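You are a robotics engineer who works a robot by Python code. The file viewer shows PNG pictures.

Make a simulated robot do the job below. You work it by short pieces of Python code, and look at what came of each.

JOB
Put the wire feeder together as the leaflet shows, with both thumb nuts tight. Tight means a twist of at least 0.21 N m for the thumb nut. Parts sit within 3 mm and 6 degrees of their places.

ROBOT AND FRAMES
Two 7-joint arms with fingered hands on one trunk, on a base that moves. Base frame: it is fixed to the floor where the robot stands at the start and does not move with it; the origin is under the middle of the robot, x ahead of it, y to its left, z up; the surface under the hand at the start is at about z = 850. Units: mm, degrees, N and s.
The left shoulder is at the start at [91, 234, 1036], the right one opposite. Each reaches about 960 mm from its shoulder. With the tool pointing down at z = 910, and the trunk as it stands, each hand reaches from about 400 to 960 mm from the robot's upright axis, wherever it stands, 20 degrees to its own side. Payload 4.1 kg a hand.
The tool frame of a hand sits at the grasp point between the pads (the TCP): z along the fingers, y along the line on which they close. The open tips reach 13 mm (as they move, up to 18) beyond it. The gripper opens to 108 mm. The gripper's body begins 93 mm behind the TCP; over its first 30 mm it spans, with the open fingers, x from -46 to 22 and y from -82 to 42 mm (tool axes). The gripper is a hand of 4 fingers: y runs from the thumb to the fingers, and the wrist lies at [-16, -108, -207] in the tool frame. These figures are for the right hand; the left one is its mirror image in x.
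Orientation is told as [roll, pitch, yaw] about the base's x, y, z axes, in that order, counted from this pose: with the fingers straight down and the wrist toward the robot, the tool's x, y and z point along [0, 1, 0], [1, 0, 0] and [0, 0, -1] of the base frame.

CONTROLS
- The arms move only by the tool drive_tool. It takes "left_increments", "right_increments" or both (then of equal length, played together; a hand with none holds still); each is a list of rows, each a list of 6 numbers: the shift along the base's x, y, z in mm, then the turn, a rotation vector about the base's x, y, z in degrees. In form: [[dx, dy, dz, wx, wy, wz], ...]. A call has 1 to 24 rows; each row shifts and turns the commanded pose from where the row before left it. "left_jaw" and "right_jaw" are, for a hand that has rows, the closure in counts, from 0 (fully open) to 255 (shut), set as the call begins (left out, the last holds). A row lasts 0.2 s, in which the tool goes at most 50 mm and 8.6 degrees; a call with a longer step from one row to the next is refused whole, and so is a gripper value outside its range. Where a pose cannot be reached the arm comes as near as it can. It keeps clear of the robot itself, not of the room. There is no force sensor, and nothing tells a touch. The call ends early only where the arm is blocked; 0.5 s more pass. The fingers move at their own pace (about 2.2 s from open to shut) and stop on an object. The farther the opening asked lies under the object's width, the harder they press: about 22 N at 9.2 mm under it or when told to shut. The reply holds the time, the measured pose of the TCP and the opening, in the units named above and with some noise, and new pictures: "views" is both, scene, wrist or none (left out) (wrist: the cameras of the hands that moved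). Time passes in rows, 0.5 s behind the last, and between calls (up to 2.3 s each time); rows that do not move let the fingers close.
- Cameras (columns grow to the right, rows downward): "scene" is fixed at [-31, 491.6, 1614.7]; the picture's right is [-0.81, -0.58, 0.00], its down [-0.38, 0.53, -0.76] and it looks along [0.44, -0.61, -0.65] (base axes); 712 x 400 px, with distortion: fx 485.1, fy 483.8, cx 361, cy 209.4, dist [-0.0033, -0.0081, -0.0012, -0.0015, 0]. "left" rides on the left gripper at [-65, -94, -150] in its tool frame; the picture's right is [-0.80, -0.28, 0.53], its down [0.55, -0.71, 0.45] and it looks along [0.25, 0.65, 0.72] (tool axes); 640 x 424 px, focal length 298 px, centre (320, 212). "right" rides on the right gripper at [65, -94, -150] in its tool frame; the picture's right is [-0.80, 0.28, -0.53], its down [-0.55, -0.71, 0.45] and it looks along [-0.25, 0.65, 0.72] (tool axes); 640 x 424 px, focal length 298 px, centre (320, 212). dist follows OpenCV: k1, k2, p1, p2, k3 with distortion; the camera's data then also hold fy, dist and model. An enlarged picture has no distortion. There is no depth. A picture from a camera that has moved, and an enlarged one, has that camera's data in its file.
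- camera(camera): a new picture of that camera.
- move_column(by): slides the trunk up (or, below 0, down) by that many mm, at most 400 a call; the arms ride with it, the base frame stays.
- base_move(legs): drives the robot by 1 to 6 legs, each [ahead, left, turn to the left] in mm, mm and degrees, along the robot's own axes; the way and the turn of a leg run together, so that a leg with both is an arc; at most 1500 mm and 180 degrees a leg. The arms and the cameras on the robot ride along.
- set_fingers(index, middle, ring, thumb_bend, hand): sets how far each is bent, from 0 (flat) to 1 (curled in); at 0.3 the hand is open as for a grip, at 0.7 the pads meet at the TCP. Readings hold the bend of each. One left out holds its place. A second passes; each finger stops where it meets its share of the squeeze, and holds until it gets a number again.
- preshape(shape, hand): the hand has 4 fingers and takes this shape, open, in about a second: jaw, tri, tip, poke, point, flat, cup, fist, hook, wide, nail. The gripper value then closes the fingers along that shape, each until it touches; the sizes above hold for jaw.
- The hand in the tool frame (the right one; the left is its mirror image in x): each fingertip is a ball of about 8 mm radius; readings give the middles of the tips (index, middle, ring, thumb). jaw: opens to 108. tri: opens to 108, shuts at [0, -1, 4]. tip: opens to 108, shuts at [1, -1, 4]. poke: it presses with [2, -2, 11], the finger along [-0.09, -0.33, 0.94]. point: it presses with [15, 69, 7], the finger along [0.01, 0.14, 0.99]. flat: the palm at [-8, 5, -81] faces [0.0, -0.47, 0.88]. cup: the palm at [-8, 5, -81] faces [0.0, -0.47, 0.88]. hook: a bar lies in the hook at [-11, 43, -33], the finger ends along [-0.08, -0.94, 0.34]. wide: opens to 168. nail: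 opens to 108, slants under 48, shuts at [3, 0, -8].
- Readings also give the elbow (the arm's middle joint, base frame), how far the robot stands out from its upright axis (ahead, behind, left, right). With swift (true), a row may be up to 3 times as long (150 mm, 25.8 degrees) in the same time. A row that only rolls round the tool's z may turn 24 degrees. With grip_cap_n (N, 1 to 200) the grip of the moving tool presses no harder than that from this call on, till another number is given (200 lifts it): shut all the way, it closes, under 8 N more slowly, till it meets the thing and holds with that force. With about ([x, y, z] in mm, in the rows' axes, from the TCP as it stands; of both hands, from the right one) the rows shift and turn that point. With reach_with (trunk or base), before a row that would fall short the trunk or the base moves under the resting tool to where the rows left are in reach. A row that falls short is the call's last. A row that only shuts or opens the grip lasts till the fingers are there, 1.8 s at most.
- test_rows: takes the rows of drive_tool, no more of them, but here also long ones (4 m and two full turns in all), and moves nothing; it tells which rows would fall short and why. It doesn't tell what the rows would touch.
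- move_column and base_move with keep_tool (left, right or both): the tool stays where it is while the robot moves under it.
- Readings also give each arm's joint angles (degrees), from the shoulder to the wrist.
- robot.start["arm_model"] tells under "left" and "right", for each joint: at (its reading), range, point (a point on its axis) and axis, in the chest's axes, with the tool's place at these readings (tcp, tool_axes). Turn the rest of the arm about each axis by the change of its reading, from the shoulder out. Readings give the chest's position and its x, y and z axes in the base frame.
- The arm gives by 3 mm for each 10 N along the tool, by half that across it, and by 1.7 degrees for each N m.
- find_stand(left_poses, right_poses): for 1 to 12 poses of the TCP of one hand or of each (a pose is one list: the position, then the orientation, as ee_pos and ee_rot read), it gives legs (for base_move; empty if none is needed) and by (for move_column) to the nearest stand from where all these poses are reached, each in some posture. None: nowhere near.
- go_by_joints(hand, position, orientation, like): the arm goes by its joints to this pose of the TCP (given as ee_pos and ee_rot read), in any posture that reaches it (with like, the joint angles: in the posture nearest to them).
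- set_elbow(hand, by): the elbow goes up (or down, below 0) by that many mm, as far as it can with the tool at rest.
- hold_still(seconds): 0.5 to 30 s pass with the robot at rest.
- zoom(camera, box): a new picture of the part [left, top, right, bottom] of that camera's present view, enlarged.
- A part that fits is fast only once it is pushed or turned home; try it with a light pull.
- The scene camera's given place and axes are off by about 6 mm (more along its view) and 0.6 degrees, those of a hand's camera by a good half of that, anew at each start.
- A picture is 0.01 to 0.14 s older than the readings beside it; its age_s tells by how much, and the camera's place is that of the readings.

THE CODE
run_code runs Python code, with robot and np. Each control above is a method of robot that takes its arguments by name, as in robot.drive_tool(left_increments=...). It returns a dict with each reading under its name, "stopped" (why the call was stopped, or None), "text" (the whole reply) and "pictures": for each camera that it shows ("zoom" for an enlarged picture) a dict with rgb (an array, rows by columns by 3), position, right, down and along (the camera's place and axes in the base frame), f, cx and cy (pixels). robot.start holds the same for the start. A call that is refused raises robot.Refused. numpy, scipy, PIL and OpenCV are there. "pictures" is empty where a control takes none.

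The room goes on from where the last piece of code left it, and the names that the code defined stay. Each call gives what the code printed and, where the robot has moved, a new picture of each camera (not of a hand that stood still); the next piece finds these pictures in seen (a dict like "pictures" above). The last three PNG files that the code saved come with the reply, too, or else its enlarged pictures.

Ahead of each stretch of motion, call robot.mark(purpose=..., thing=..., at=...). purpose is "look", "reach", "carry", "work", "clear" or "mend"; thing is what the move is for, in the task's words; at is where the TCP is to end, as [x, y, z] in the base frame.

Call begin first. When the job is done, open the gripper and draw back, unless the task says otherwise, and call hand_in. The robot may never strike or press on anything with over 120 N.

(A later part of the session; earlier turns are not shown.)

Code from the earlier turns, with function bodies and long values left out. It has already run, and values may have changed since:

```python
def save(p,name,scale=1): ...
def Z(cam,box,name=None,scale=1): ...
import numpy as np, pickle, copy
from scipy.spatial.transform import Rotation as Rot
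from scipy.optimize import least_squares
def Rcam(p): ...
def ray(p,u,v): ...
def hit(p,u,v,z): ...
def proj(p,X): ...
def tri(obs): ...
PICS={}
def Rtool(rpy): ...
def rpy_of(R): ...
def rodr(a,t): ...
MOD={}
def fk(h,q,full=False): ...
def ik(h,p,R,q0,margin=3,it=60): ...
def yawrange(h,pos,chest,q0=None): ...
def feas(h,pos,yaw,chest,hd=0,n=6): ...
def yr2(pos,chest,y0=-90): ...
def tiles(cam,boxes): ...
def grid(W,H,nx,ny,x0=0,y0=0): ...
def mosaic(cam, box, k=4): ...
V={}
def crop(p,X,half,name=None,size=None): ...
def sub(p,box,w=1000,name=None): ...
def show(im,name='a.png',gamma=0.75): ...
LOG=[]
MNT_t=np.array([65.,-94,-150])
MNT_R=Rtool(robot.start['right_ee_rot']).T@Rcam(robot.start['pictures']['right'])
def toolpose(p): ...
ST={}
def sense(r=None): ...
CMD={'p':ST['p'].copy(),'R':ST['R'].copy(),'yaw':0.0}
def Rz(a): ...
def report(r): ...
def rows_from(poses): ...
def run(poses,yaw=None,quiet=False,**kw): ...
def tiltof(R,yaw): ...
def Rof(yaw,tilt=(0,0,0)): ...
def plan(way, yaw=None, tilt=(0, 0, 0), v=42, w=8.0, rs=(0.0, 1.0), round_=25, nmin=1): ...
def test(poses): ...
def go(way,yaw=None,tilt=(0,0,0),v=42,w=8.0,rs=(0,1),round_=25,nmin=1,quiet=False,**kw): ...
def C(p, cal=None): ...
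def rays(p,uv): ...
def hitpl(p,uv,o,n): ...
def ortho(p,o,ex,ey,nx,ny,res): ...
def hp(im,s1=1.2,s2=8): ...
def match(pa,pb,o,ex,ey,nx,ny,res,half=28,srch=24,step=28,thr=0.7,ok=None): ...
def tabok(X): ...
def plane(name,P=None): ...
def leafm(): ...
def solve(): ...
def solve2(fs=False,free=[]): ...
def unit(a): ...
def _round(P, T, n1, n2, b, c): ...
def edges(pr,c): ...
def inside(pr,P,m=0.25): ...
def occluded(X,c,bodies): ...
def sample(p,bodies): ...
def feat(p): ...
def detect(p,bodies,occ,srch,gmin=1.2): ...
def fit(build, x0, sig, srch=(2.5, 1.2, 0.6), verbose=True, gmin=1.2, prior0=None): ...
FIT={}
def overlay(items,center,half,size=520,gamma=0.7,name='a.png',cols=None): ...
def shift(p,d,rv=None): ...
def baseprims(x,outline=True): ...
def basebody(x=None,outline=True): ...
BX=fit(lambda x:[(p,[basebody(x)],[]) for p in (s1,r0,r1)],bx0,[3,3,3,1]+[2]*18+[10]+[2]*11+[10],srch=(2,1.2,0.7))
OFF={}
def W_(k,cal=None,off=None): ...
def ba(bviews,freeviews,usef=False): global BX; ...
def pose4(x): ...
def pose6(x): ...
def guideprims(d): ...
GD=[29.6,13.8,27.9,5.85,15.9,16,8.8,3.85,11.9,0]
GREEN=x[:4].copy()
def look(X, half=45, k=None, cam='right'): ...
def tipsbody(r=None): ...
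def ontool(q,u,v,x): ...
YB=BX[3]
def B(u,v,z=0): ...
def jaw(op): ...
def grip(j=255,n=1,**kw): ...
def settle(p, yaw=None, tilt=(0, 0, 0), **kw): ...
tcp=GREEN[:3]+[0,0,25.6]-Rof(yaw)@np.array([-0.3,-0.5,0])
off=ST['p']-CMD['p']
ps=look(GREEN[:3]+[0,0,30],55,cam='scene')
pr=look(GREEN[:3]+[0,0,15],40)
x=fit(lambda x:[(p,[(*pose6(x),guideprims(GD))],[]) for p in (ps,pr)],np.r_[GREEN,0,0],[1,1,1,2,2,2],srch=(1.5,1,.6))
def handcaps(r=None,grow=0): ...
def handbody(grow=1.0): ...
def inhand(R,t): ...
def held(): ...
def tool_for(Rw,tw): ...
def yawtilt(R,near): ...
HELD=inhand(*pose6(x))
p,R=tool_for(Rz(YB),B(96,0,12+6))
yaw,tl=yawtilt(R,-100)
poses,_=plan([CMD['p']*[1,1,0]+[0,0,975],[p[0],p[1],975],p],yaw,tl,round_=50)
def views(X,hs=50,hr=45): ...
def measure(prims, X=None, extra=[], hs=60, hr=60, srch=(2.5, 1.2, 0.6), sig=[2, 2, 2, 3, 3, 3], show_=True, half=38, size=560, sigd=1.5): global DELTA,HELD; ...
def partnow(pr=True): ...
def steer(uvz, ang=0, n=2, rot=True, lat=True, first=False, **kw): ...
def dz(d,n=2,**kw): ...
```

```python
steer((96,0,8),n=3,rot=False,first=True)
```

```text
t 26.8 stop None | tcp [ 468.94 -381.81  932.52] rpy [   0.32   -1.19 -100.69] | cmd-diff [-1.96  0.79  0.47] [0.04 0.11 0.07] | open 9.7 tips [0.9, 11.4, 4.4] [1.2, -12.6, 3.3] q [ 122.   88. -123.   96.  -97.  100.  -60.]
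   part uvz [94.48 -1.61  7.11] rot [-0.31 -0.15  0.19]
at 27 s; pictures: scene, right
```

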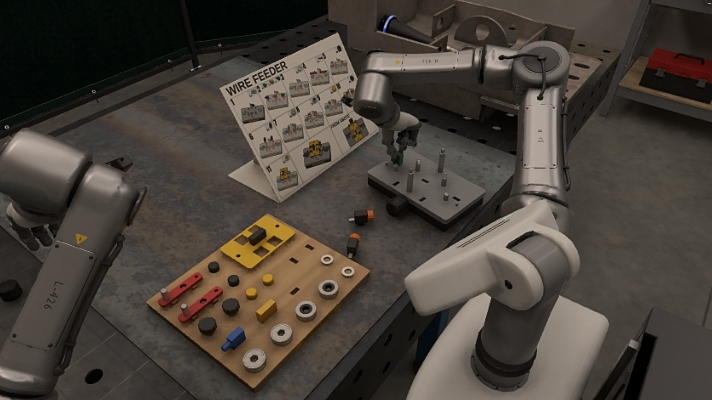

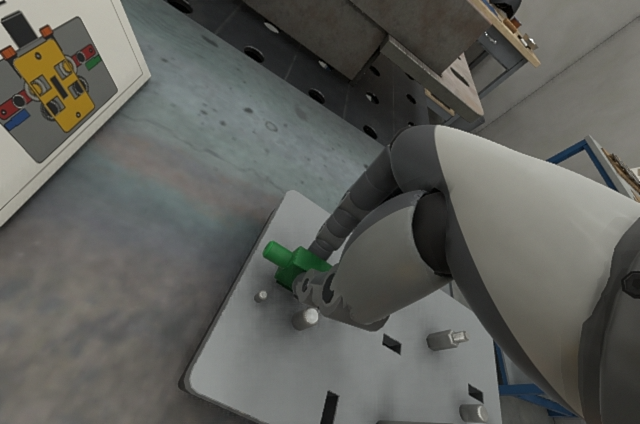

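```python
print(ST['r']['text'])
Rw,tw=measure(guideprims(GD),B(96,0,15))
```

```text
time_s: 26.8
left_ee_pos: [598.9, 338.5, 1101.2]
left_ee_rot: [0.1, 0.2, 0.0]
left_opening: 107.6
left_shape: jaw
left_bend: [0.3, 0.3, 0.3, 0.3]
left_fingertips: [[-8.6, 61.0, 4.0], [9.6, 61.1, 4.4], [27.5, 62.3, -0.1], [6.9, -60.9, 2.4]]
left_joint angles: [80.9, 48.7, -29.2, 108.5, 65.8, -115.6, 59.6]
left_elbow: [377.9, 566.5, 1062.7]
right_ee_pos: [470.9, -381.1, 932.8]
right_ee_rot: [0.6, -1.3, -100.7]
right_opening: 9.7
right_shape: tip
right_bend: [0.67, 1.0, 1.0, 0.66]
right_fingertips: [[0.9, 11.4, 4.4], [-9.3, -2.0, -63.2], [-27.8, -3.8, -71.5], [1.2, -12.6, 3.3]]
right_joint angles: [122.2, 88.2, -123.2, 95.8, -97.4, 99.8, -59.6]
right_elbow: [171.0, -396.9, 1217.0]
right joints allow a turn about the tool's z of: [250.0, -100.0]
trunk travel left (down, up): [-525.0, 415.0]
robot x, y, heading: [-49.1, 148.4, -0.2]
stands out: [729.0, 289.0, 500.0, 629.0]
chest position: [-45.2, 148.8, 1017.5]
chest axes: [[1.0, -0.0016, -0.004], [0.0016, 1.0, 0.001], [0.004, -0.001, 1.0]]
x [-0.   -0.21  0.05 -0.84  0.14  0.23  1.32 -0.15  0.14 -0.03  0.06 -0.09] 
 sd [0.11 0.16 0.23 0.38 0.29 0.33 0.09 0.08 0.18 0.07 0.11 0.09] 
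 res [(387, 0.13), (282, 0.11)]
part in base frame [95.89 -0.94  7.62] rot [-1.16 -0.16  0.43] delta [ 1.32 -0.15  0.14]
at 27 s; pictures: a.png
```

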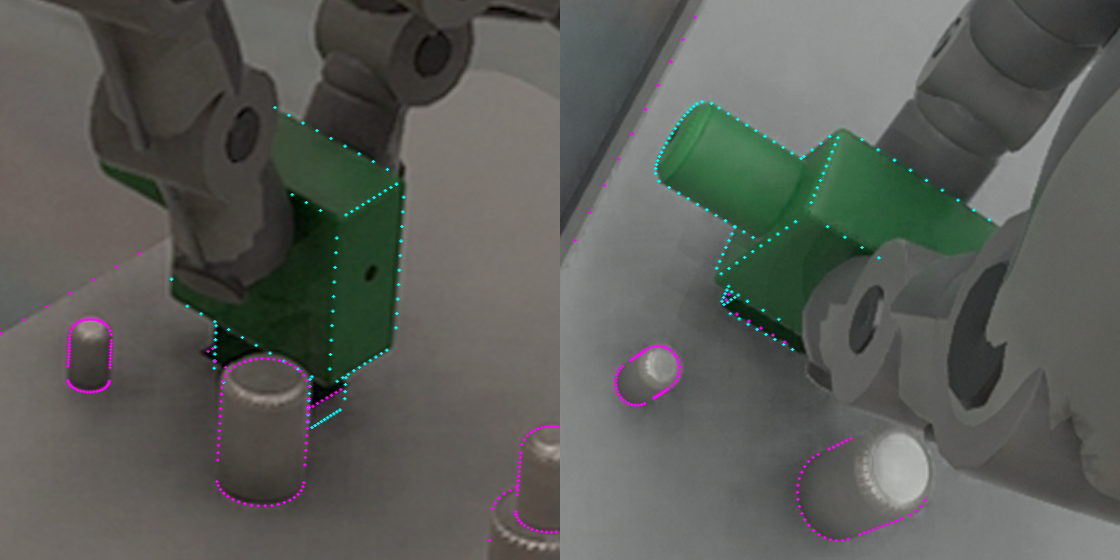

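```python
for e,rot,cp,cR,op,tips,sh in LOG:
    R=cR@MNT_R.T; p=cp-R@MNT_t
    print(e,p-e,Rot.from_matrix(R@Rtool(rot).T).as_rotvec(degrees=True))
print(CMD['p'],ST['p']+DELTA, ST['p']+DELTA-CMD['p'])
p=robot.camera(camera='right')['pictures']['right'];print(toolpose(p)[0],pr['position'])
```

```text
[ 586.5 -136.6  960.8] [-0.9  -0.92 -0.14] [ 0.1   0.14 -0.02]
[ 583.  -141.7  891.9] [-1.06 -0.97  0.7 ] [-0.    0.04 -0.17]
[ 583.1 -141.4  892.3] [-1.09 -1.01  0.63] [ 0.04  0.04 -0.14]
[ 471.4 -380.4  945.1] [-0.39  0.67  0.42] [0.21 0.2  0.03]
[ 470.4 -380.4  938. ] [-0.21 -0.03  0.11] [ 0.2   0.29 -0.01]
[ 470.9 -381.1  932.8] [-1.96 -0.71 -0.28] [0.17 0.26 0.01]
[ 470.9  -382.6   932.05] [ 470.26 -381.96  932.67] [-0.64  0.65  0.62]
[ 468.94 -381.81  932.52] [ 662.13  -62.5  1043.11]
at 27 s; pictures: none, as the robot has not moved
```

```python
robot.mark(purpose='work',thing='green guide',at=list(map(float,ST['p']-[0,0,8])))
steer((96,-0.2,-4),n=4,rot=False,first=True)
Rw,tw=measure(guideprims(GD),B(96,0,15),srch=(4,2,1,.6),sigd=2.5); print('true-cmd',ST['p']+DELTA-CMD['p'],HELD[1])
```

```text
t 28.1 stop None | tcp [ 470.72 -378.68  926.02] rpy [   0.54   -1.34 -100.78] | cmd-diff [-0.42  3.21  5.6 ] [-0.16 -0.09 -0.02] | open 9.9 tips [0.9, 11.4, 4.4] [1.1, -11.8, 2.8] q [ 121.   88. -123.   96.  -98.   99.  -58.]
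   part uvz [97.16  2.4   1.13] rot [-1.32 -0.39  0.34]
x [-0.57 -2.47  0.57 -5.29  1.32  0.64 -0.19 -1.73 -1.19 -0.04  0.06 -0.11] 
 sd [0.14 0.17 0.24 0.37 0.35 0.37 0.09 0.08 0.16 0.07 0.11 0.09] 
 res [(361, 0.15), (249, 0.09)]
part in base frame [95.87 -1.97  0.36] rot [-6.76 -0.02  1.  ] delta [-0.19 -1.73 -1.19]
true-cmd [-0.61  1.49  4.41] [ 0.76  2.68 24.44]
at 28 s; pictures: scene, right, a.png
```

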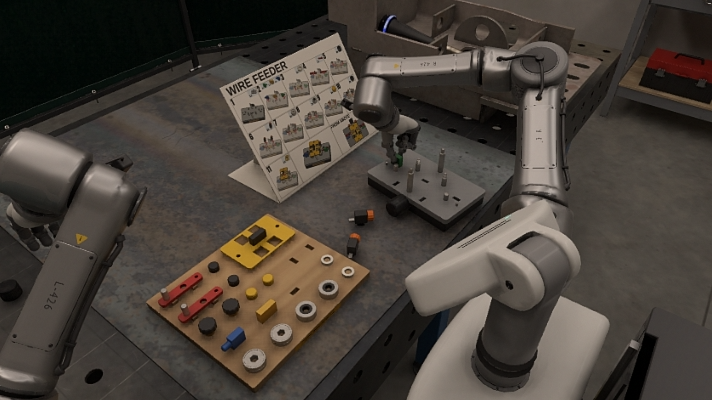

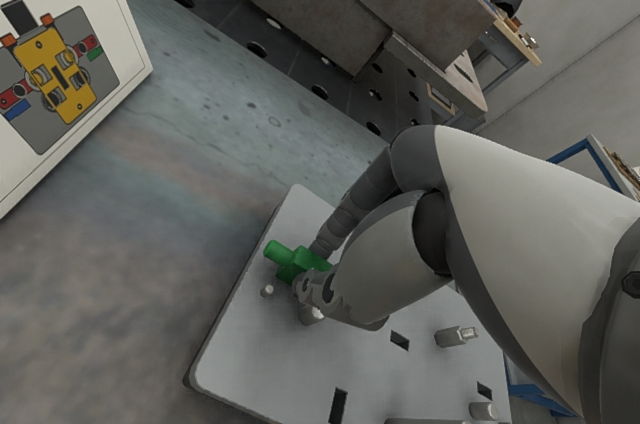

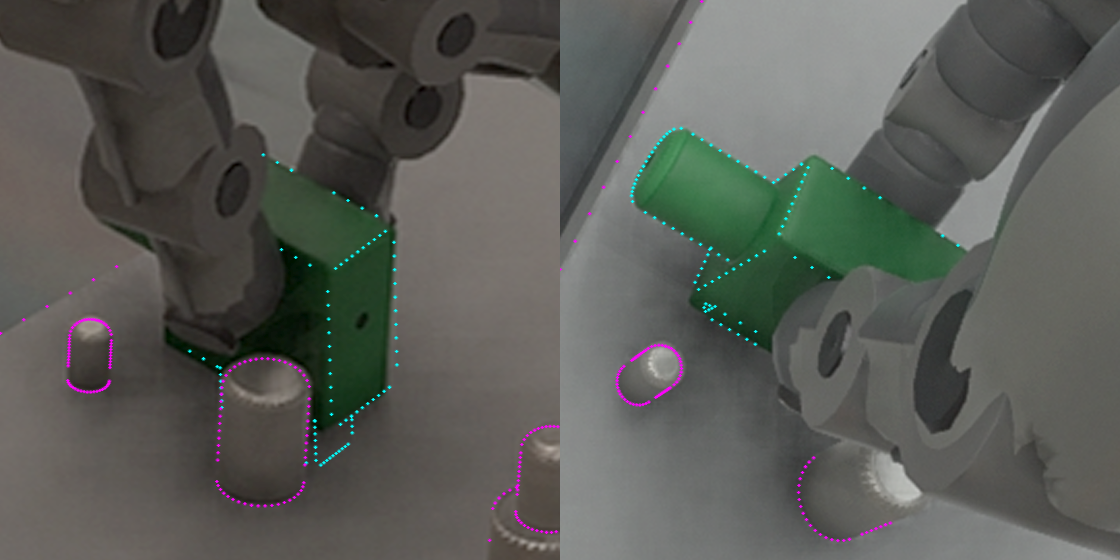

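```python
PLATE=(Rz(YB),np.array(BX[:3]),[('box',(0,0,-10.3),(126,76,10.3),0.1)])
LAST={}
def measure(prims,X=None,init=None,extra=[],hs=58,hr=58,srch=(2.5,1.2,.6),sig=[2,2,2,3,3,3],show_=True,half=36,size=500,reuse=False,inh=True):
    global HELD,DELTA
    R0_,t0=held() if init is None else (Rz(YB+init[3]),B(*init[:3])); X=t0 if X is None else X
    if not reuse: LAST['v']=views(X,hs,hr)
    ps,pr=LAST['v']; H=[handbody(),PLATE]; fixed=[basebody()]+extra
    # first the camera offset from the fixed things alone
    pb=[(R0_,t0,prims)]
    d0=fit(lambda x:[(shift(pr,x[:3],x[3:]),fixed,H+pb)],np.zeros(6),[1.5]*3+[.15]*3,srch=(3,1.5,.8),verbose=False)
    if init is None: t0=t0+d0[:3]
    def part(x): return (Rot.from_rotvec(x[3:6],degrees=True).as_matrix()@R0_,t0+x[:3],prims)
    def build(x): return [(shift(ps,x[12:15]),[part(x)]+fixed,H),(shift(pr,x[6:9],x[9:12]),[part(x)]+fixed,H)]
    x=fit(build,np.r_[np.zeros(6),d0,0,0,0],list(sig)+[1.5]*3+[.15]*3+[.15]*3,srch=srch,verbose=False,prior0=np.zeros(15))
    Rw,tw,_=part(x); DELTA=x[6:9].copy()
    if inh: HELD=inhand(Rw,tw-DELTA)
    u=Rz(-YB)@(tw-BX[:3]); e=Rot.from_matrix(Rz(-YB)@Rw).as_euler('xyz',degrees=True)
    print('MEAS uvz',u,'rot',e,'sd',FIT['sd'][:6],'| delta',DELTA,x[9:12],'true-cmd',ST['p']+DELTA-CMD['p'],'inhand',HELD[1],'n',[int((d['bi']==0).sum()) for d in FIT['D']])
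    if show_: overlay(build(x),X,half,size=size)
    return u,e
LAST['v']=tuple(b[0] for b in FIT['build'](np.zeros(12)))
u,e=measure(guideprims(GD),B(96,0,15),init=(96,0,0,0),reuse=True,srch=(1.5,1,.6))
```

```text
MEAS uvz [95.87  0.16  0.33] rot [-1.04 -0.07 -0.12] sd [0.15 0.2  0.15 0.59 0.46 0.43] | delta [-0.29 -1.58 -0.98] [ 0.   -0.03  0.05] true-cmd [-0.71  1.64  4.61] inhand [ 0.89  0.68 24.63] n [53, 85]
at 28 s; pictures: a.png
```

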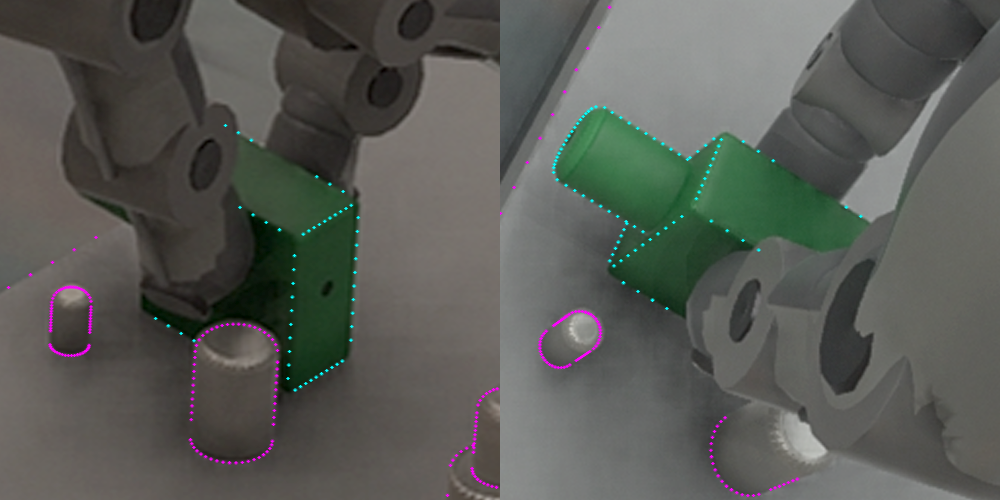

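```python
robot.mark(purpose='work',thing='green guide',at=list(map(float,ST['p']+[0,0,1])))
r=run([(CMD['p']+[0,0,2.8*i],CMD['R']) for i in (1,2)])
u,e=measure(guideprims(GD),B(96,0,15),init=(96,0,1,0),srch=(2,1,.6))
```

```text
t 29.0 stop None | tcp [ 471.16 -380.96  926.8 ] rpy [   0.38   -1.27 -100.76] | cmd-diff [0.02 0.94 0.77] [-0.06  0.06 -0.01] | open 9.1 tips [0.9, 11.4, 4.4] [-0.1, -12.0, 2.5] q [ 121.   88. -123.   96.  -98.   99.  -59.]
MEAS uvz [96.24  0.14  1.15] rot [-1.85 -0.06  0.12] sd [0.14 0.18 0.15 0.53 0.41 0.36] | delta [-0.2   0.42 -0.49] [-0.    0.03  0.03] true-cmd [-0.19  1.35  0.28] inhand [ 0.76  0.53 25.07] n [62, 88]
at 29 s; pictures: scene, a.png
```

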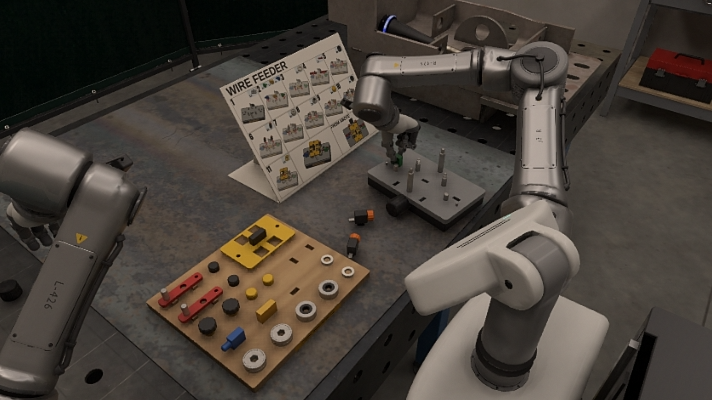

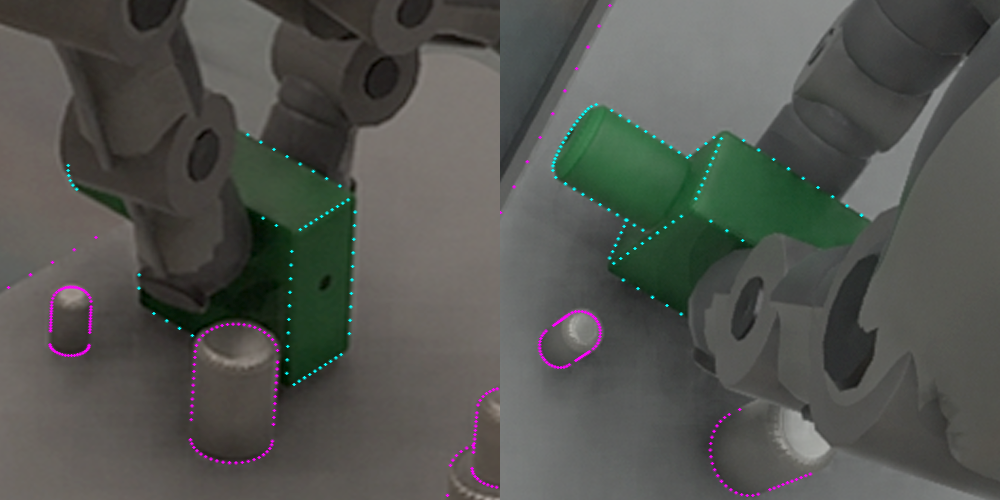

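```python
robot.mark(purpose='work',thing='green guide',at=list(map(float,ST['p']-[0,0,1])))
dv=Rz(YB)@np.array([0,-0.7,0])
r=run([(CMD['p']+dv+[0,0,-z],CMD['R']) for z in (3.5,7,10.5)])
u,e=measure(guideprims(GD),B(96,0,15),init=(96,0,0,0),srch=(1.5,1,.6),show_=False)
r=run([(CMD['p']+[0,0,z],CMD['R']) for z in (5.3,10.5)])
u,e=measure(guideprims(GD),B(96,0,15),init=(96,0,0.5,0),srch=(1.5,1,.6))
```

```text
t 30.1 stop None | tcp [ 469.82 -380.46  924.8 ] rpy [   0.72   -1.32 -100.75] | cmd-diff [-1.19  2.12  9.27] [-0.17 -0.26  0.01] | open 9.9 tips [0.9, 11.4, 4.4] [1.0, -11.4, 2.0] q [ 121.   88. -123.   96.  -98.   99.  -58.]
MEAS uvz [96.43  0.11  0.22] rot [-0.88 -0.07  0.1 ] sd [0.14 0.18 0.14 0.54 0.42 0.39] | delta [ 1.14 -0.19 -0.84] [-0.02  0.01  0.05] true-cmd [-0.05  1.94  8.44] inhand [ 0.79  0.48 23.66] n [61, 88]
t 31.7 stop None | tcp [ 469.48 -380.46  925.47] rpy [   0.42   -1.23 -100.76] | cmd-diff [-1.53  2.12 -0.55] [-0.03  0.01 -0.01] | open 8.6 tips [0.9, 11.4, 4.4] [-0.2, -11.3, 3.0] q [ 121.   88. -123.   96.  -98.   99.  -59.]
MEAS uvz [95.84 -0.56  0.56] rot [-0.17 -0.62 -0.02] sd [0.14 0.19 0.14 0.55 0.44 0.38] | delta [ 0.56 -1.25  0.26] [-0.03  0.01  0.06] true-cmd [-0.97  0.87 -0.29] inhand [ 1.02 -0.07 25.08] n [59, 87]
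at 32 s; pictures: scene, a.png
```

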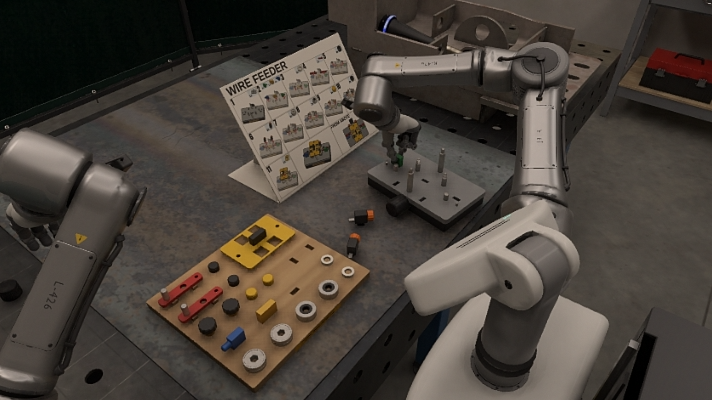

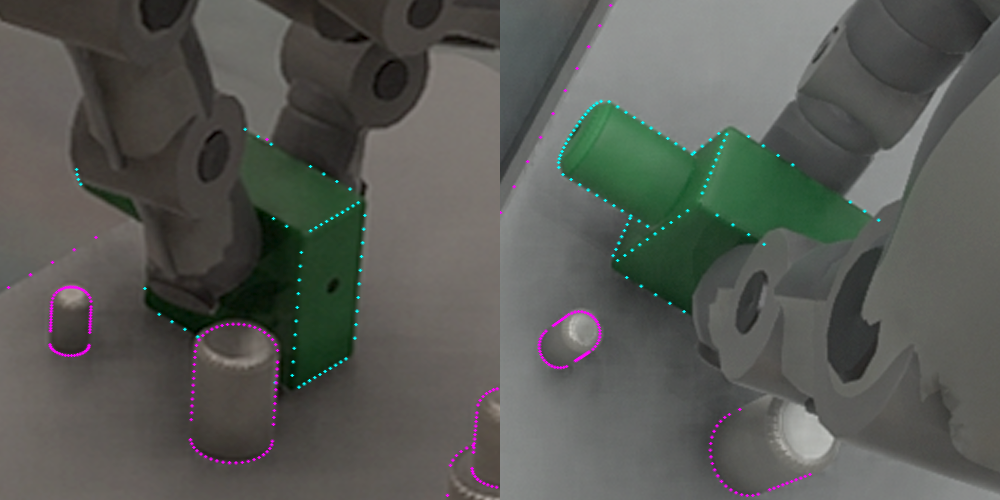

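```python
s1=W_('s1'); r1=W_('r1'); r0=W_('r0'); Bs=C(dict(PICS['s_board0'],cam='scene'))
B1=shift(C(sub(V['r1'],[0,0,1556,1334],1167)),OFF['r1'][:3],OFF['r1'][3:])
for n,a,b in [('slot',(950,203),(401,594)),('slot',(875,267),(297,537)),('slot',(878,414),(34,579)),('sp1',(1033,261),(279,699)),('sp2',(1134,319),(156,841)),('y1',(750,352),(125,434)),('k1',(490,291),(250,214)),('k2',(584,355),(139,291)),('armh',(407,344),(164,155)),('gh1',(794,101),(529,430)),('gh2',(607,244),(315,299)),('handle',(700,138),(428,349))]:
    print(n,tri([(Bs,a[0]/2,a[1]/2),(B1,*b)]))
def at(u,v,z): return hit(Bs,u/2,v/2,z)
ZB=869.0
x=fit(lambda x:[(p,[(Rz(x[3]),np.array([0,0,x[2]]),[('rect',(*(Rz(-x[3])@np.r_[x[4+2*i:6+2*i],0])[:2],0),h) for i,h in enumerate([(9.3,4.3),(9.3,4.3),(4.3,9.3)])])],[]) for p in (s1,r1)],np.r_[0,0,ZB,-1.5,at(950,203,ZB)[:2],at(875,267,ZB)[:2],at(878,414,ZB)[:2]],[1,1,3,3]+[3]*6,srch=(3,2,1,.6))
```

```text
slot (array([478.97, -42.46, 873.08]), array([0.01, 0.01]))
slot (array([480.45,   7.23, 873.09]), array([0.09, 0.09]))
slot (array([424.93,  68.36, 871.8 ]), array([0.18, 0.18]))
sp1 (array([421.59, -31.05, 880.07]), array([0.03, 0.03]))
sp2 (array([365.56, -29.29, 880.2 ]), array([0.18, 0.18]))
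y1 (array([482.75,  81.95, 884.89]), array([0.21, 0.21]))
k1 (array([597.42, 121.31, 884.71]), array([0.08, 0.08]))
k2 (array([537.88, 123.33, 884.95]), array([0.19, 0.19]))
armh (array([599.31, 163.66, 888.43]), array([0.08, 0.08]))
gh1 (array([573.06, -43.07, 884.96]), array([0.21, 0.21]))
gh2 (array([576.52,  72.69, 884.86]), array([0.23, 0.23]))
handle (array([573.55,  14.67, 905.69]), array([0.01, 0.01]))
x [  0.     0.   871.71  -1.31 479.91 -43.54 481.33   6.52 425.04  68.23] 
 sd [1.   1.   0.12 0.61 0.11 0.1  0.11 0.1  0.1  0.09] 
 res [(96, 0.41), (70, 0.06)]
at 32 s; pictures: none, as the robot has not moved
```

```python
ZB=872.6
def fit1(prims,x0,sig,vs,center=None,half=30,srch=(3,2,1.2,.7),occ=[]):
    bd=lambda x:[(p,[(*pose4(x),prims(x[4:]))],occ) for p in vs]
    x=fit(bd,x0,sig,srch=srch); OV.extend([(b,x[:3]+[0,0,10]) for b in bd(x)[:1]]); return x
OV=[]
BOARD=(np.eye(3),np.array([485,95,ZB]),[('box',(0,0,-10.3),(150,160,10.3),0.1)])
c=at(594,620,ZB+28); BLUE=fit1(lambda d:guideprims(GD[:4]+[d[0]]+GD[5:]),[c[0],c[1],ZB,88.3,20],[3,3,.1,4,4],[s1],occ=[BOARD])
c=at(740,490,ZB+28); BRASS=fit1(lambda d:guideprims([d[0],d[1],d[2],0,0,0]+GD[6:]),[c[0],c[1],ZB,88.3,40,12,28],[3,3,.1,4,3,2,2],[s1],occ=[BOARD])
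def ringprims(d): return [('cyl',(0,0,d[1]/2),2,d[0],d[1]/2,0.3),('circ',(0,0,d[1]),d[2])]
SP1=fit1(ringprims,[421.6,-31,ZB,0,13,7.5,7.3],[2,2,1,.01,2,2,2],[s1,r1])
SP2=fit1(ringprims,[365.6,-29.3,ZB,0,13,7.5,7.3],[2,2,1,.01,2,2,2],[s1,r1])
def capprims(d): return [('cyl',(0,0,d[1]/2),2,d[0],d[1]/2,1.5,0.3)]
K1=fit1(capprims,[597.4,121.3,ZB,0,11,12.5],[2,2,1,.01,2,2],[s1,r1])
K2=fit1(capprims,[537.9,123.3,ZB,0,11,12.5],[2,2,1,.01,2,2],[s1,r1])
Y1=fit1(capprims,[482.7,82,ZB,0,10.5,12.5],[2,2,1,.01,2,2],[s1,r1])
c=at(671,419,885); Y2=fit1(capprims,[c[0],c[1],ZB,0,10.5,12.5],[2,2,1,.01,2,2],[s1,r1])
overlay([o[0] for o in OV],np.array([o[1] for o in OV]),32,size=330,cols=4)
```

```text
x [428.82 218.8  872.6   88.41  19.7 ] 
 sd [0.1  0.08 0.1  0.3  1.31] 
 res [(104, 0.06)]
x [426.58 143.92 872.6   88.35  39.57  13.57  27.2 ] 
 sd [0.15 0.12 0.1  0.48 0.16 0.21 0.31] 
 res [(90, 0.05)]
x [421.68 -31.17 872.53  -0.    12.93   7.33   7.05] 
 sd [0.04 0.04 0.19 0.01 0.03 0.21 0.04] 
 res [(115, 0.13), (113, 0.04)]
x [365.7  -29.57 872.68  -0.    12.94   7.13   7.07] 
 sd [0.03 0.04 0.21 0.01 0.03 0.24 0.04] 
 res [(115, 0.15), (113, 0.05)]
x [598.15 121.86 872.71  -0.    10.87  13.29] 
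 sd [0.06 0.04 0.15 0.01 0.04 0.21] 
 res [(60, 0.02), (60, 0.02)]
x [538.16 123.58 872.69  -0.    10.88  13.28] 
 sd [0.05 0.04 0.15 0.01 0.04 0.22] 
 res [(60, 0.02), (60, 0.03)]
x [482.99  82.13 872.48  -0.    10.85  13.44] 
 sd [0.05 0.05 0.17 0.01 0.04 0.25] 
 res [(60, 0.03), (60, 0.05)]
x [484.3  127.14 872.48   0.    10.84  13.49] 
 sd [0.08 0.06 0.21 0.01 0.07 0.29] 
 res [(60, 0.05), (34, 0.06)]
at 32 s; pictures: a.png
```

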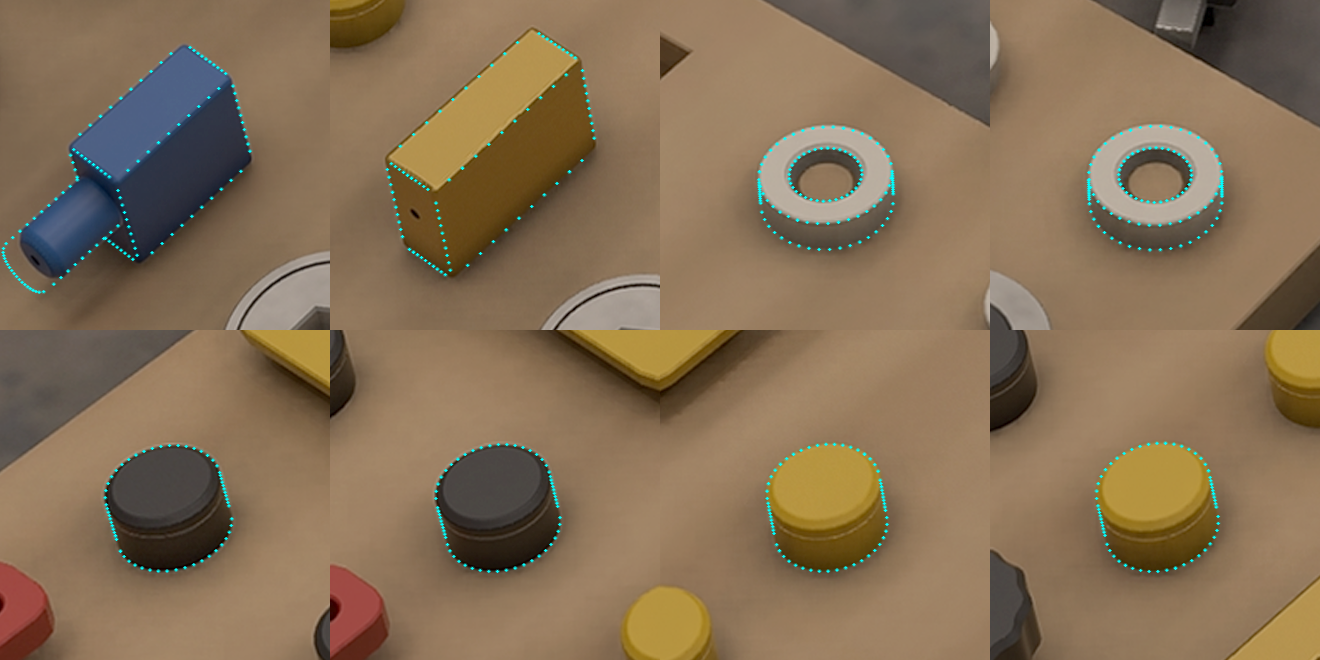

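```python
def sdf(pr,P):
    k=pr[0]
    if k=='box':
        q=np.abs(P-np.array(pr[1]))-(np.array(pr[2])-pr[3]); return np.linalg.norm(np.maximum(q,0),axis=-1)+np.minimum(q.max(-1),0)-pr[3]
    if k in('cyl','hex'):
        a,r,h,b=(pr[2],pr[3],pr[4],pr[5]) if k=='cyl' else (2,pr[2]*.577,pr[3],0); d=P-np.array(pr[1]); ax=np.abs(d[...,a]); rr=np.sqrt(np.maximum((d*d).sum(-1)-ax*ax,0))
        q=np.stack([rr-(r-b),ax-(h-b)],-1); return np.linalg.norm(np.maximum(q,0),axis=-1)+np.minimum(q.max(-1),0)-b
    return np.full(P.shape[:-1],1e3)
BRD=[39.6,13.7,27.9,0,0,0]+GD[6:]
def cylp(r,h,b=0.5): return [('cyl',(0,0,h/2),2,r,h/2,b)]
def onb(u,v,z,a,prims): return (Rz(YB+a),B(u,v,z),prims)
WORLD={'base':basebody(outline=False),'plate':PLATE,'board':(np.eye(3),np.array([485,95,ZB]),[('box',(0,0,-10),(150,160,10),0.1)]),'green':onb(96,0,0,0,guideprims(GD)),
 'blue':(*pose4(BLUE),guideprims(GD)),'brass':(*pose4(BRASS),guideprims(BRD))}
for n,X in dict(sp1=SP1,sp2=SP2).items(): WORLD[n]=(*pose4(X),cylp(13,8))
for n,X in dict(k1=K1,k2=K2,y1=Y1,y2=Y2).items(): WORLD[n]=(*pose4(X),cylp(11,14))
for n,(u,v),h,r_ in [('pr1',(1040,394),16,20),('pr2',(932,497),16,20),('dr1',(814,612),16,20),('dr2',(685,735),16,20),('nut1',(571,480),28,16),('nut2',(460,575),28,16)]:
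    c=at(u,v,ZB+h); c[2]=ZB; WORLD[n]=(np.eye(3),c,cylp(r_,h)); print(n,c,end=' ')
for n,(u,v) in [('arm1',(344,391)),('arm2',(440,462))]:
    c=at(u,v,888.4); c[2]=880.4; WORLD[n]=(Rz(-91.6),c,[('box',(-4,0,4),(48,10,4),1),('cyl',(-38,0,21),2,6,13,1)])
WORLD['guard']=(Rz(88.3),np.array([574.8,14.8,882]),[('box',(0,0,1.5),(72,45,1.5),.5),('box',(0,0,13),(20,7,10.5),1)])
WORLD['T1']=(Rz(40.4),np.array([443,-180,866.5]),[('box',(-7,0,14),(22,11,14),1)]); WORLD['T2']=(Rz(113.9),np.array([402,-93,866.5]),[('box',(-7,0,14),(22,11,14),1)])
def tipsfor(op):
    y=op/2+7.5; return {'right_fingertips':[[0.5,y-0.3,4.2],[-9.5,-2,-60],[-27.6,-4,-68],[np.interp(op,[10,30,100],[0.6,-2,-6.5]),-y-0.5,3]]}
CN=['ix tip','ix mid','ix prox','th tip','th mid','th base','th palm','ring mid','ring prox','ring tip','mid mid','mid prox','mid tip','palm','palm2']
def clearance(poses,op,skip=(),n=4,caps=None):
    caps=caps or handcaps(tipsfor(op)); t=np.linspace(0,1,7)[:,None]; P=np.array([c[1]+t*(c[2]-c[1]) for c in caps]); rr=np.array([c[3] for c in caps])[:,None]; best={}
    for i,(p,R) in enumerate(poses):
        Q=P@R.T+p
        for name,(Rb,tb,prs) in WORLD.items():
            if name in skip or (np.linalg.norm(tb-p)>260 and name not in('board',)): continue
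            L=(Q-tb)@Rb
            for k,pr in enumerate(prs):
                d=(sdf(pr,L)-rr).min(1); j=d.argmin(); key=(name,k if name=='base' else 0)
                if d[j]<best.get(key,(1e3,))[0]: best[key]=(d[j],CN[j] if j<len(CN) else j,i)
    return [(k[0]+(str(k[1]) if k[1] else ''),round(float(v[0]),1),v[1],v[2]) for k,v in sorted(best.items(),key=lambda kv:kv[1][0])[:n]]
BIAS=np.array([-0.5,0.9,0.7])   # usual true minus commanded
def grasp_pose(c,yaw,zt,tilt=(0,0,0)):
    # c: xy of pinch centre, zt: height of the fingertip centres
    R=Rof(yaw,tilt); return np.array([c[0],c[1],zt])-R@np.array([0.5,-0.4,3.7])-BIAS
yaw=BLUE[3]-270; g=grasp_pose(BLUE,yaw,ZB+21)
poses,_=plan([CMD['p']+[0,0,65],[g[0],g[1],985],g+[0,0,25]],yaw,rs=(0.1,0.85),round_=45,v=48); print(); print(len(poses),test(poses)); 
pd=[(g+[0,0,z],Rof(yaw)) for z in (12,3,0)]
print(clearance(poses+pd,26))
```

```text
pr1 [367.78  31.81 872.6 ] pr2 [369.93  97.32 872.6 ] dr1 [371.34 163.73 872.6 ] dr2 [373.53 229.1  872.6 ] nut1 [482.41 178.83 872.6 ] nut2 [483.23 233.67 872.6 ] 
16 every row is in reach
right fingertips at the last pose, as now bent (base frame): [[417.0, 219.0, 918.0], [431.0, 229.0, 985.0], [434.0, 248.0, 993.0], [441.0, 220.0, 919.0]]
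[('blue', 5.7, 'ix tip', 17), ('dr2', 6.1, 'ix mid', 18), ('nut2', 7.7, 'th tip', 18), ('green', 10.8, 'th tip', 0)]
at 32 s; pictures: scene
```

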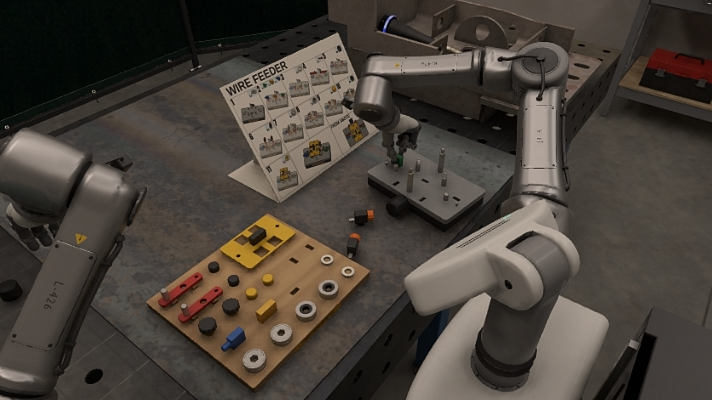

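```python
def L(p): return [round(float(x),1) for x in p]
def release(op,thing,up=20):
    robot.mark(purpose='clear',thing=thing,at=L(CMD['p']+[0,0,up]))
    poses=[(CMD['p'].copy(),CMD['R']),(CMD['p']+[0,0,up*0.3],CMD['R']),(CMD['p']+[0,0,up],CMD['R'])]
    return run(poses,right_jaw=jaw(op))
release(24,'green guide',20)
poses,_=plan([CMD['p']+[0,0,45],[g[0],g[1],985],g+[0,0,25]],yaw,rs=(0.05,0.85),round_=45,v=48)
robot.mark(purpose='reach',thing='blue guide',at=L(g))
r=run(poses+pd,yaw)
def tipsworld(): t=np.array(ST['r']['right_fingertips']); return (t[[0,3]]@ST['R'].T+ST['p'])
def localize(X,bodies,hr=58,occ=[]):
    global DELTA
    pr=look(X,hr); H=[handbody(),BOARD]+occ
    bd=lambda x:[(shift(pr,x[:3],x[3:]),bodies,H)]
    d=fit(bd,np.zeros(6),[1.0]*3+[.12]*3,srch=(3,1.5,.8),verbose=False); DELTA=d[:3]; LAST['loc']=bd(d)
    print('delta',d,'true-cmd',ST['p']+DELTA-CMD['p'],'n',len(FIT['D'][0]['idx']),'tips',tipsworld()+DELTA); return d
d=localize(BLUE[:3]+[0,0,15],[WORLD['blue'],WORLD['brass']]); print(BLUE)
overlay(LAST['loc'],BLUE[:3]+[0,0,15],40,size=500)
```

```text
t 34.0 stop None | tcp [ 467.53 -380.21  949.14] rpy [   0.25   -1.21 -100.71] | cmd-diff [-3.48  2.37  3.11] [0.02 0.18 0.04] | open 26.5 tips [0.9, 20.8, 3.4] [-0.4, -21.9, 2.8] q [ 124.   89. -124.   96.  -97.  102.  -61.]
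t 38.8 stop None | tcp [426.16 222.66 896.26] rpy [  0.04  -0.06 178.43] | cmd-diff [-2.77  4.25 -0.34] [-0.04  0.06  0.02] | open 26.5 tips [0.9, 19.8, 3.8] [-0.4, -21.9, 2.8] q [ 119.   24. -118.   78.  -16.   84.   48.]
delta [-0.35  0.07 -0.56 -0.05 -0.04  0.04] true-cmd [-3.12  4.32 -0.91] n 110 tips [[405.99 222.37 891.92]
 [447.71 222.53 892.87]]
[428.82 218.8  872.6   88.41  19.7 ]
at 39 s; pictures: scene, right, a.png
```

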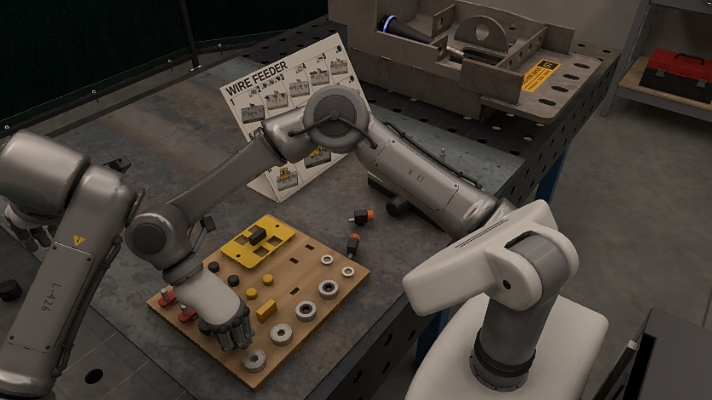

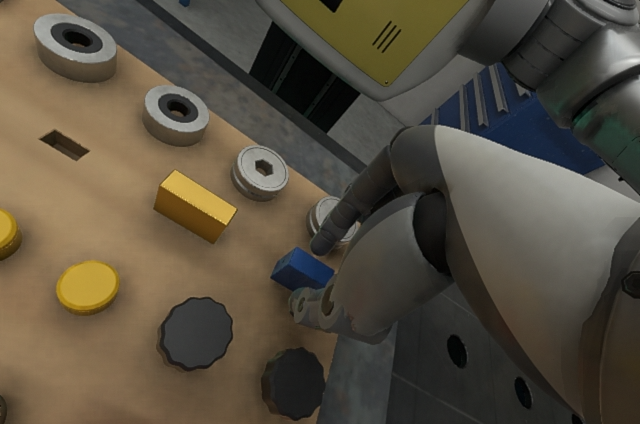

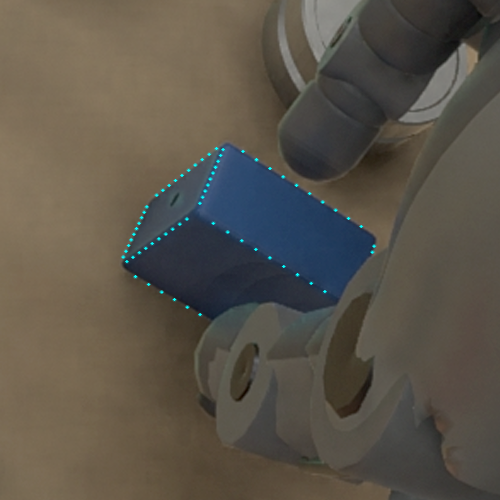

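```python
BIAS=np.zeros(3)
def rebase(): CMD['p']=ST['p']+DELTA
rebase()
g=grasp_pose(BLUE,yaw,ZB+21)
r=run([(g,CMD['R'])],quiet=True); r=grip()
HELD=(ST['R'].T@pose4(BLUE)[0],ST['R'].T@(BLUE[:3]-g)); print(HELD[1])
def heldcaps(pts,r): return [('caps',HELD[0]@np.array(a,float)+HELD[1],HELD[0]@np.array(b,float)+HELD[1],r) for a,b in pts]
p,R=tool_for(Rz(YB+180),B(-96,0,12+4)); yaw,tl=yawtilt(R,-100); print(p,yaw,tl)
up=[(CMD['p']+[0,0,z],CMD['R']) for z in (5,18)]; sv=dict(CMD); CMD['p']=up[-1][0]
poses,_=plan([CMD['p']*[1,1,0]+[0,0,1025],[p[0],p[1],1025],p],yaw,tl,round_=60,rs=(0.1,0.8),v=48); CMD.update(sv); poses=up+poses
print(len(poses),test(poses)); print(clearance(poses[2:],12,skip=['blue'])); print(clearance(poses[2:],12,skip=['blue'],caps=heldcaps([((-9,0,-8),(9,0,-8)),((-15,0,4),(30,0,12))],5)))
```

```text
t 41.0 stop None | tcp [428.82 218.77 898.74] rpy [  0.1   -0.22 178.45] | cmd-diff [ 0.39 -0.54  1.44] [-0.1   0.22  0.04] | open 7.8 tips [1.0, 10.1, 4.9] [0.0, -13.2, 1.6] q [ 119.   24. -118.   78.  -16.   84.   48.]
[ 0.46 -0.49 24.7 ]
[ 282.21 -346.33  940.81] -100.72534889307771 [ 0.1  -0.22 -0.  ]
19 right hand would fall short: row 16, 17 (row 16: joint 3, 6 at its end (1 is at the shoulder); short by 35.0 mm and 1.0 degrees; another posture of the arm reaches the last pose; with reach_with the robot looks for a place from which the rows are in reach)
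right fingertips at the last pose, as now bent (base frame): [[284.0, -359.0, 937.0], [277.0, -343.0, 998.0], [260.0, -336.0, 1007.0], [288.0, -335.0, 940.0]]
[('base15', 16.1, 'th tip', 16), ('base16', 24.2, 'th tip', 16), ('plate', 29.1, 'ix tip', 16), ('nut2', 32.7, 'th tip', 0)]
[('plate', 3.0, 'ix tip', 16), ('base15', 10.0, 'ix mid', 16), ('base16', 13.4, 'ix tip', 16), ('board', 23.7, 'ix tip', 0)]
at 41 s; pictures: scene, right
```

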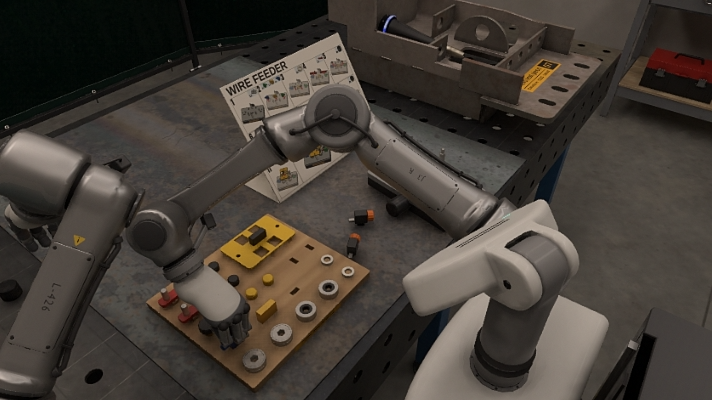

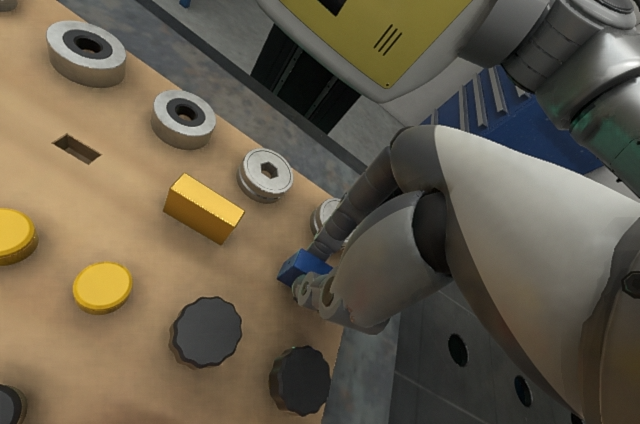

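```python
def lifted(zs,fn):
    up=[(CMD['p']+[0,0,z],CMD['R']) for z in zs]; sv=dict(CMD); CMD['p']=up[-1][0]
    try: poses,_=fn()
    finally: CMD.update(sv)
    return up+poses
for h,rs in [(975,(0.1,0.8)),(965,(0.1,0.95))]:
    poses=lifted((5,18),lambda:plan([CMD['p']*[1,1,0]+[0,0,h],[p[0]+5,p[1]+25,h-8],p],yaw,tl,round_=50,rs=rs,v=48))
    print(len(poses),test(poses)); print(clearance(poses[2:],12,skip=['blue'])); print(clearance(poses[2:],12,skip=['blue'],caps=heldcaps([((-9,0,-8),(9,0,-8)),((-15,0,4),(30,0,12))],5)))
```

```text
18 right hand would fall short: row 17, 18 (row 17: joint 3, 6 at its end (1 is at the shoulder); short by 39.0 mm and 0.0 degrees; another posture of the arm reaches the last pose; with reach_with the robot looks for a place from which the rows are in reach)
right fingertips at the last pose, as now bent (base frame): [[285.0, -359.0, 937.0], [277.0, -343.0, 998.0], [260.0, -336.0, 1007.0], [288.0, -335.0, 940.0]]
[('base15', 16.1, 'th tip', 15), ('base16', 24.2, 'th tip', 15), ('plate', 29.1, 'ix tip', 15), ('nut2', 32.4, 'th tip', 0)]
[('base15', 1.8, 'ix tip', 14), ('plate', 3.0, 'ix tip', 15), ('base16', 9.8, 'ix tip', 14), ('board', 23.3, 'ix tip', 0)]
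17 right hand would fall short: row 16, 17 (row 16: joint 3, 6 at its end (1 is at the shoulder); short by 28.0 mm and 3.0 degrees; another posture of the arm reaches the last pose; with reach_with the robot looks for a place from which the rows are in reach)
right fingertips at the last pose, as now bent (base frame): [[285.0, -359.0, 938.0], [277.0, -343.0, 998.0], [260.0, -337.0, 1007.0], [288.0, -335.0, 940.0]]
[('base15', 16.1, 'th tip', 14), ('base16', 24.2, 'th tip', 14), ('plate', 29.1, 'ix tip', 14), ('nut2', 32.3, 'th tip', 0)]
[('base15', -1.9, 'ix tip', 13), ('plate', 3.0, 'ix tip', 14), ('base16', 5.9, 'ix tip', 13), ('board', 23.1, 'ix tip', 0)]
at 41 s; pictures: scene
```

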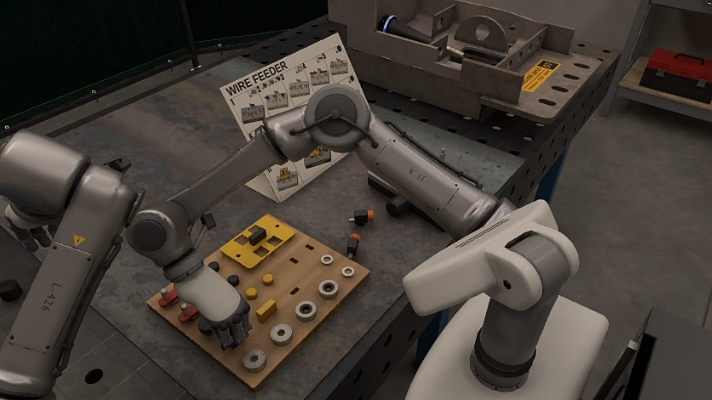

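```python
CH=np.array([-44.5,149.3,1018.]); 
def manifold(pos,yaw,chest=CH,tilt=(0,0,0)):
    # all postures (ignoring limits) by stepping joint 3; shows worst limit margin
    m=MOD['right']; rg=m['rg'].copy(); p=np.array(pos)-chest; R=Rof(yaw,tilt); out=[]
    q=np.array([120,80,-120,100,-90,100,-60.+(-100-yaw)*0.9])
    for j3 in range(-145,30,15):
        def f(x):
            qq=np.r_[x[:2],j3,x[2:]]; pp,RR=fk('right',qq); return np.r_[(pp-p)/200,Rot.from_matrix(RR@R.T).as_rotvec()]
        s=least_squares(f,np.r_[q[:2],q[3:]]); 
        if s.cost>1e-6: continue
        q=np.r_[s.x[:2],j3,s.x[2:]]; mg=np.minimum(q-rg[:,0],rg[:,1]-q); el=fk('right',q,True)[2][3]+chest
        out.append((j3,int(mg.min()),int(mg.argmin())+1,int(el[2])))
    return out
for dzz,dx in ((0,0),(40,0),(90,0),(0,-50),(30,-50)):
    print(dzz,dx,manifold([282,-346,945],-100.8,CH+[dx,0,dzz]))
print('T2 slot',manifold(B(-42,59,35),-10.8)); print('T2 slot',manifold(B(-42,59,35),-190.8))
print('arm L',manifold(B(-62,20,25),-100.8));print('nutL',manifold(B(-42,-20,55),-100.8)); print('guard',manifold(B(0,0,90),-10.8))
```

```text
0 0 [(-145, -9, 6, 1123), (-130, -6, 6, 1138), (-115, -4, 6, 1146), (-100, -3, 6, 1152), (-85, -2, 6, 1157), (-70, -1, 6, 1162), (-55, 0, 6, 1168), (-40, 1, 6, 1178), (-25, 6, 6, 1198), (20, -34, 6, 996)]
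40 0 [(-145, -2, 6, 1167), (-130, 0, 6, 1180), (-115, 1, 6, 1186), (-100, 2, 6, 1192), (-85, 3, 6, 1196), (-70, 4, 6, 1200), (-55, 5, 6, 1205), (-40, 6, 6, 1213), (-25, 10, 6, 1229), (20, -31, 6, 1011)]
90 0 [(-145, 2, 3, 1234), (-130, 8, 6, 1238), (-115, 9, 6, 1240), (-100, 9, 6, 1241), (-85, 9, 6, 1242), (-70, 10, 6, 1243), (-55, 10, 6, 1244), (-40, 10, 6, 1246), (-25, 11, 6, 1250), (-10, 14, 6, 1264), (20, 7, 6, 1226)]
0 -50 [(-145, 2, 3, 1194), (-130, 2, 6, 1182), (-115, 0, 6, 1174), (-100, 0, 6, 1168), (-85, -1, 6, 1162), (-70, -2, 6, 1157), (-55, -3, 6, 1150), (-40, -5, 6, 1140), (-25, -8, 6, 1124), (-10, -15, 6, 1091), (5, -30, 6, 1016), (20, -49, 6, 927)]
30 -50 [(-145, 2, 3, 1223), (-130, 6, 6, 1210), (-115, 4, 6, 1201), (-100, 3, 6, 1194), (-85, 2, 6, 1188), (-70, 1, 6, 1182), (-55, 0, 6, 1174), (-40, -2, 6, 1164), (-25, -5, 6, 1146), (-10, -12, 6, 1110), (5, -27, 6, 1031), (20, -46, 6, 936)]
T2 slot [(-130, 10, 2, 1005), (-115, 15, 4, 1072), (-100, 14, 4, 1112), (-85, 14, 4, 1146), (-70, 15, 4, 1182), (-55, 13, 2, 1232)]
T2 slot [(-145, 2, 3, 1224), (-130, 6, 6, 1199), (-115, 3, 6, 1178), (-100, 0, 6, 1159), (-85, -1, 6, 1141), (-70, -4, 6, 1120), (-55, -8, 6, 1096), (-40, -13, 6, 1064), (-25, -20, 6, 1019), (-10, -30, 6, 956), (5, -45, 6, 884), (20, -47, 6, 833)]
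arm L [(-145, 2, 3, 1193), (-130, 3, 6, 1181), (-115, 2, 6, 1172), (-100, 1, 6, 1166), (-85, 0, 6, 1160), (-70, -1, 6, 1154), (-55, -2, 6, 1147), (-40, -4, 6, 1137), (-25, -7, 6, 1121), (-10, -14, 6, 1085), (5, -30, 6, 1003), (20, -50, 6, 911)]
nutL [(-145, 0, 6, 1168), (-130, 0, 6, 1165), (-115, 0, 6, 1163), (-100, 0, 6, 1162), (-85, 0, 6, 1161), (-70, 0, 6, 1159), (-55, -1, 6, 1157), (-40, -1, 6, 1155), (-25, -2, 6, 1151), (-10, -4, 6, 1140), (5, -16, 6, 1079), (20, 2, 6, 1172)]
guard [(-130, 7, 1, 1022), (-115, 13, 7, 1078), (-100, 13, 7, 1113), (-85, 12, 7, 1143), (-70, 11, 7, 1176), (-55, 7, 7, 1227)]
at 41 s; pictures: none, as the robot has not moved
```

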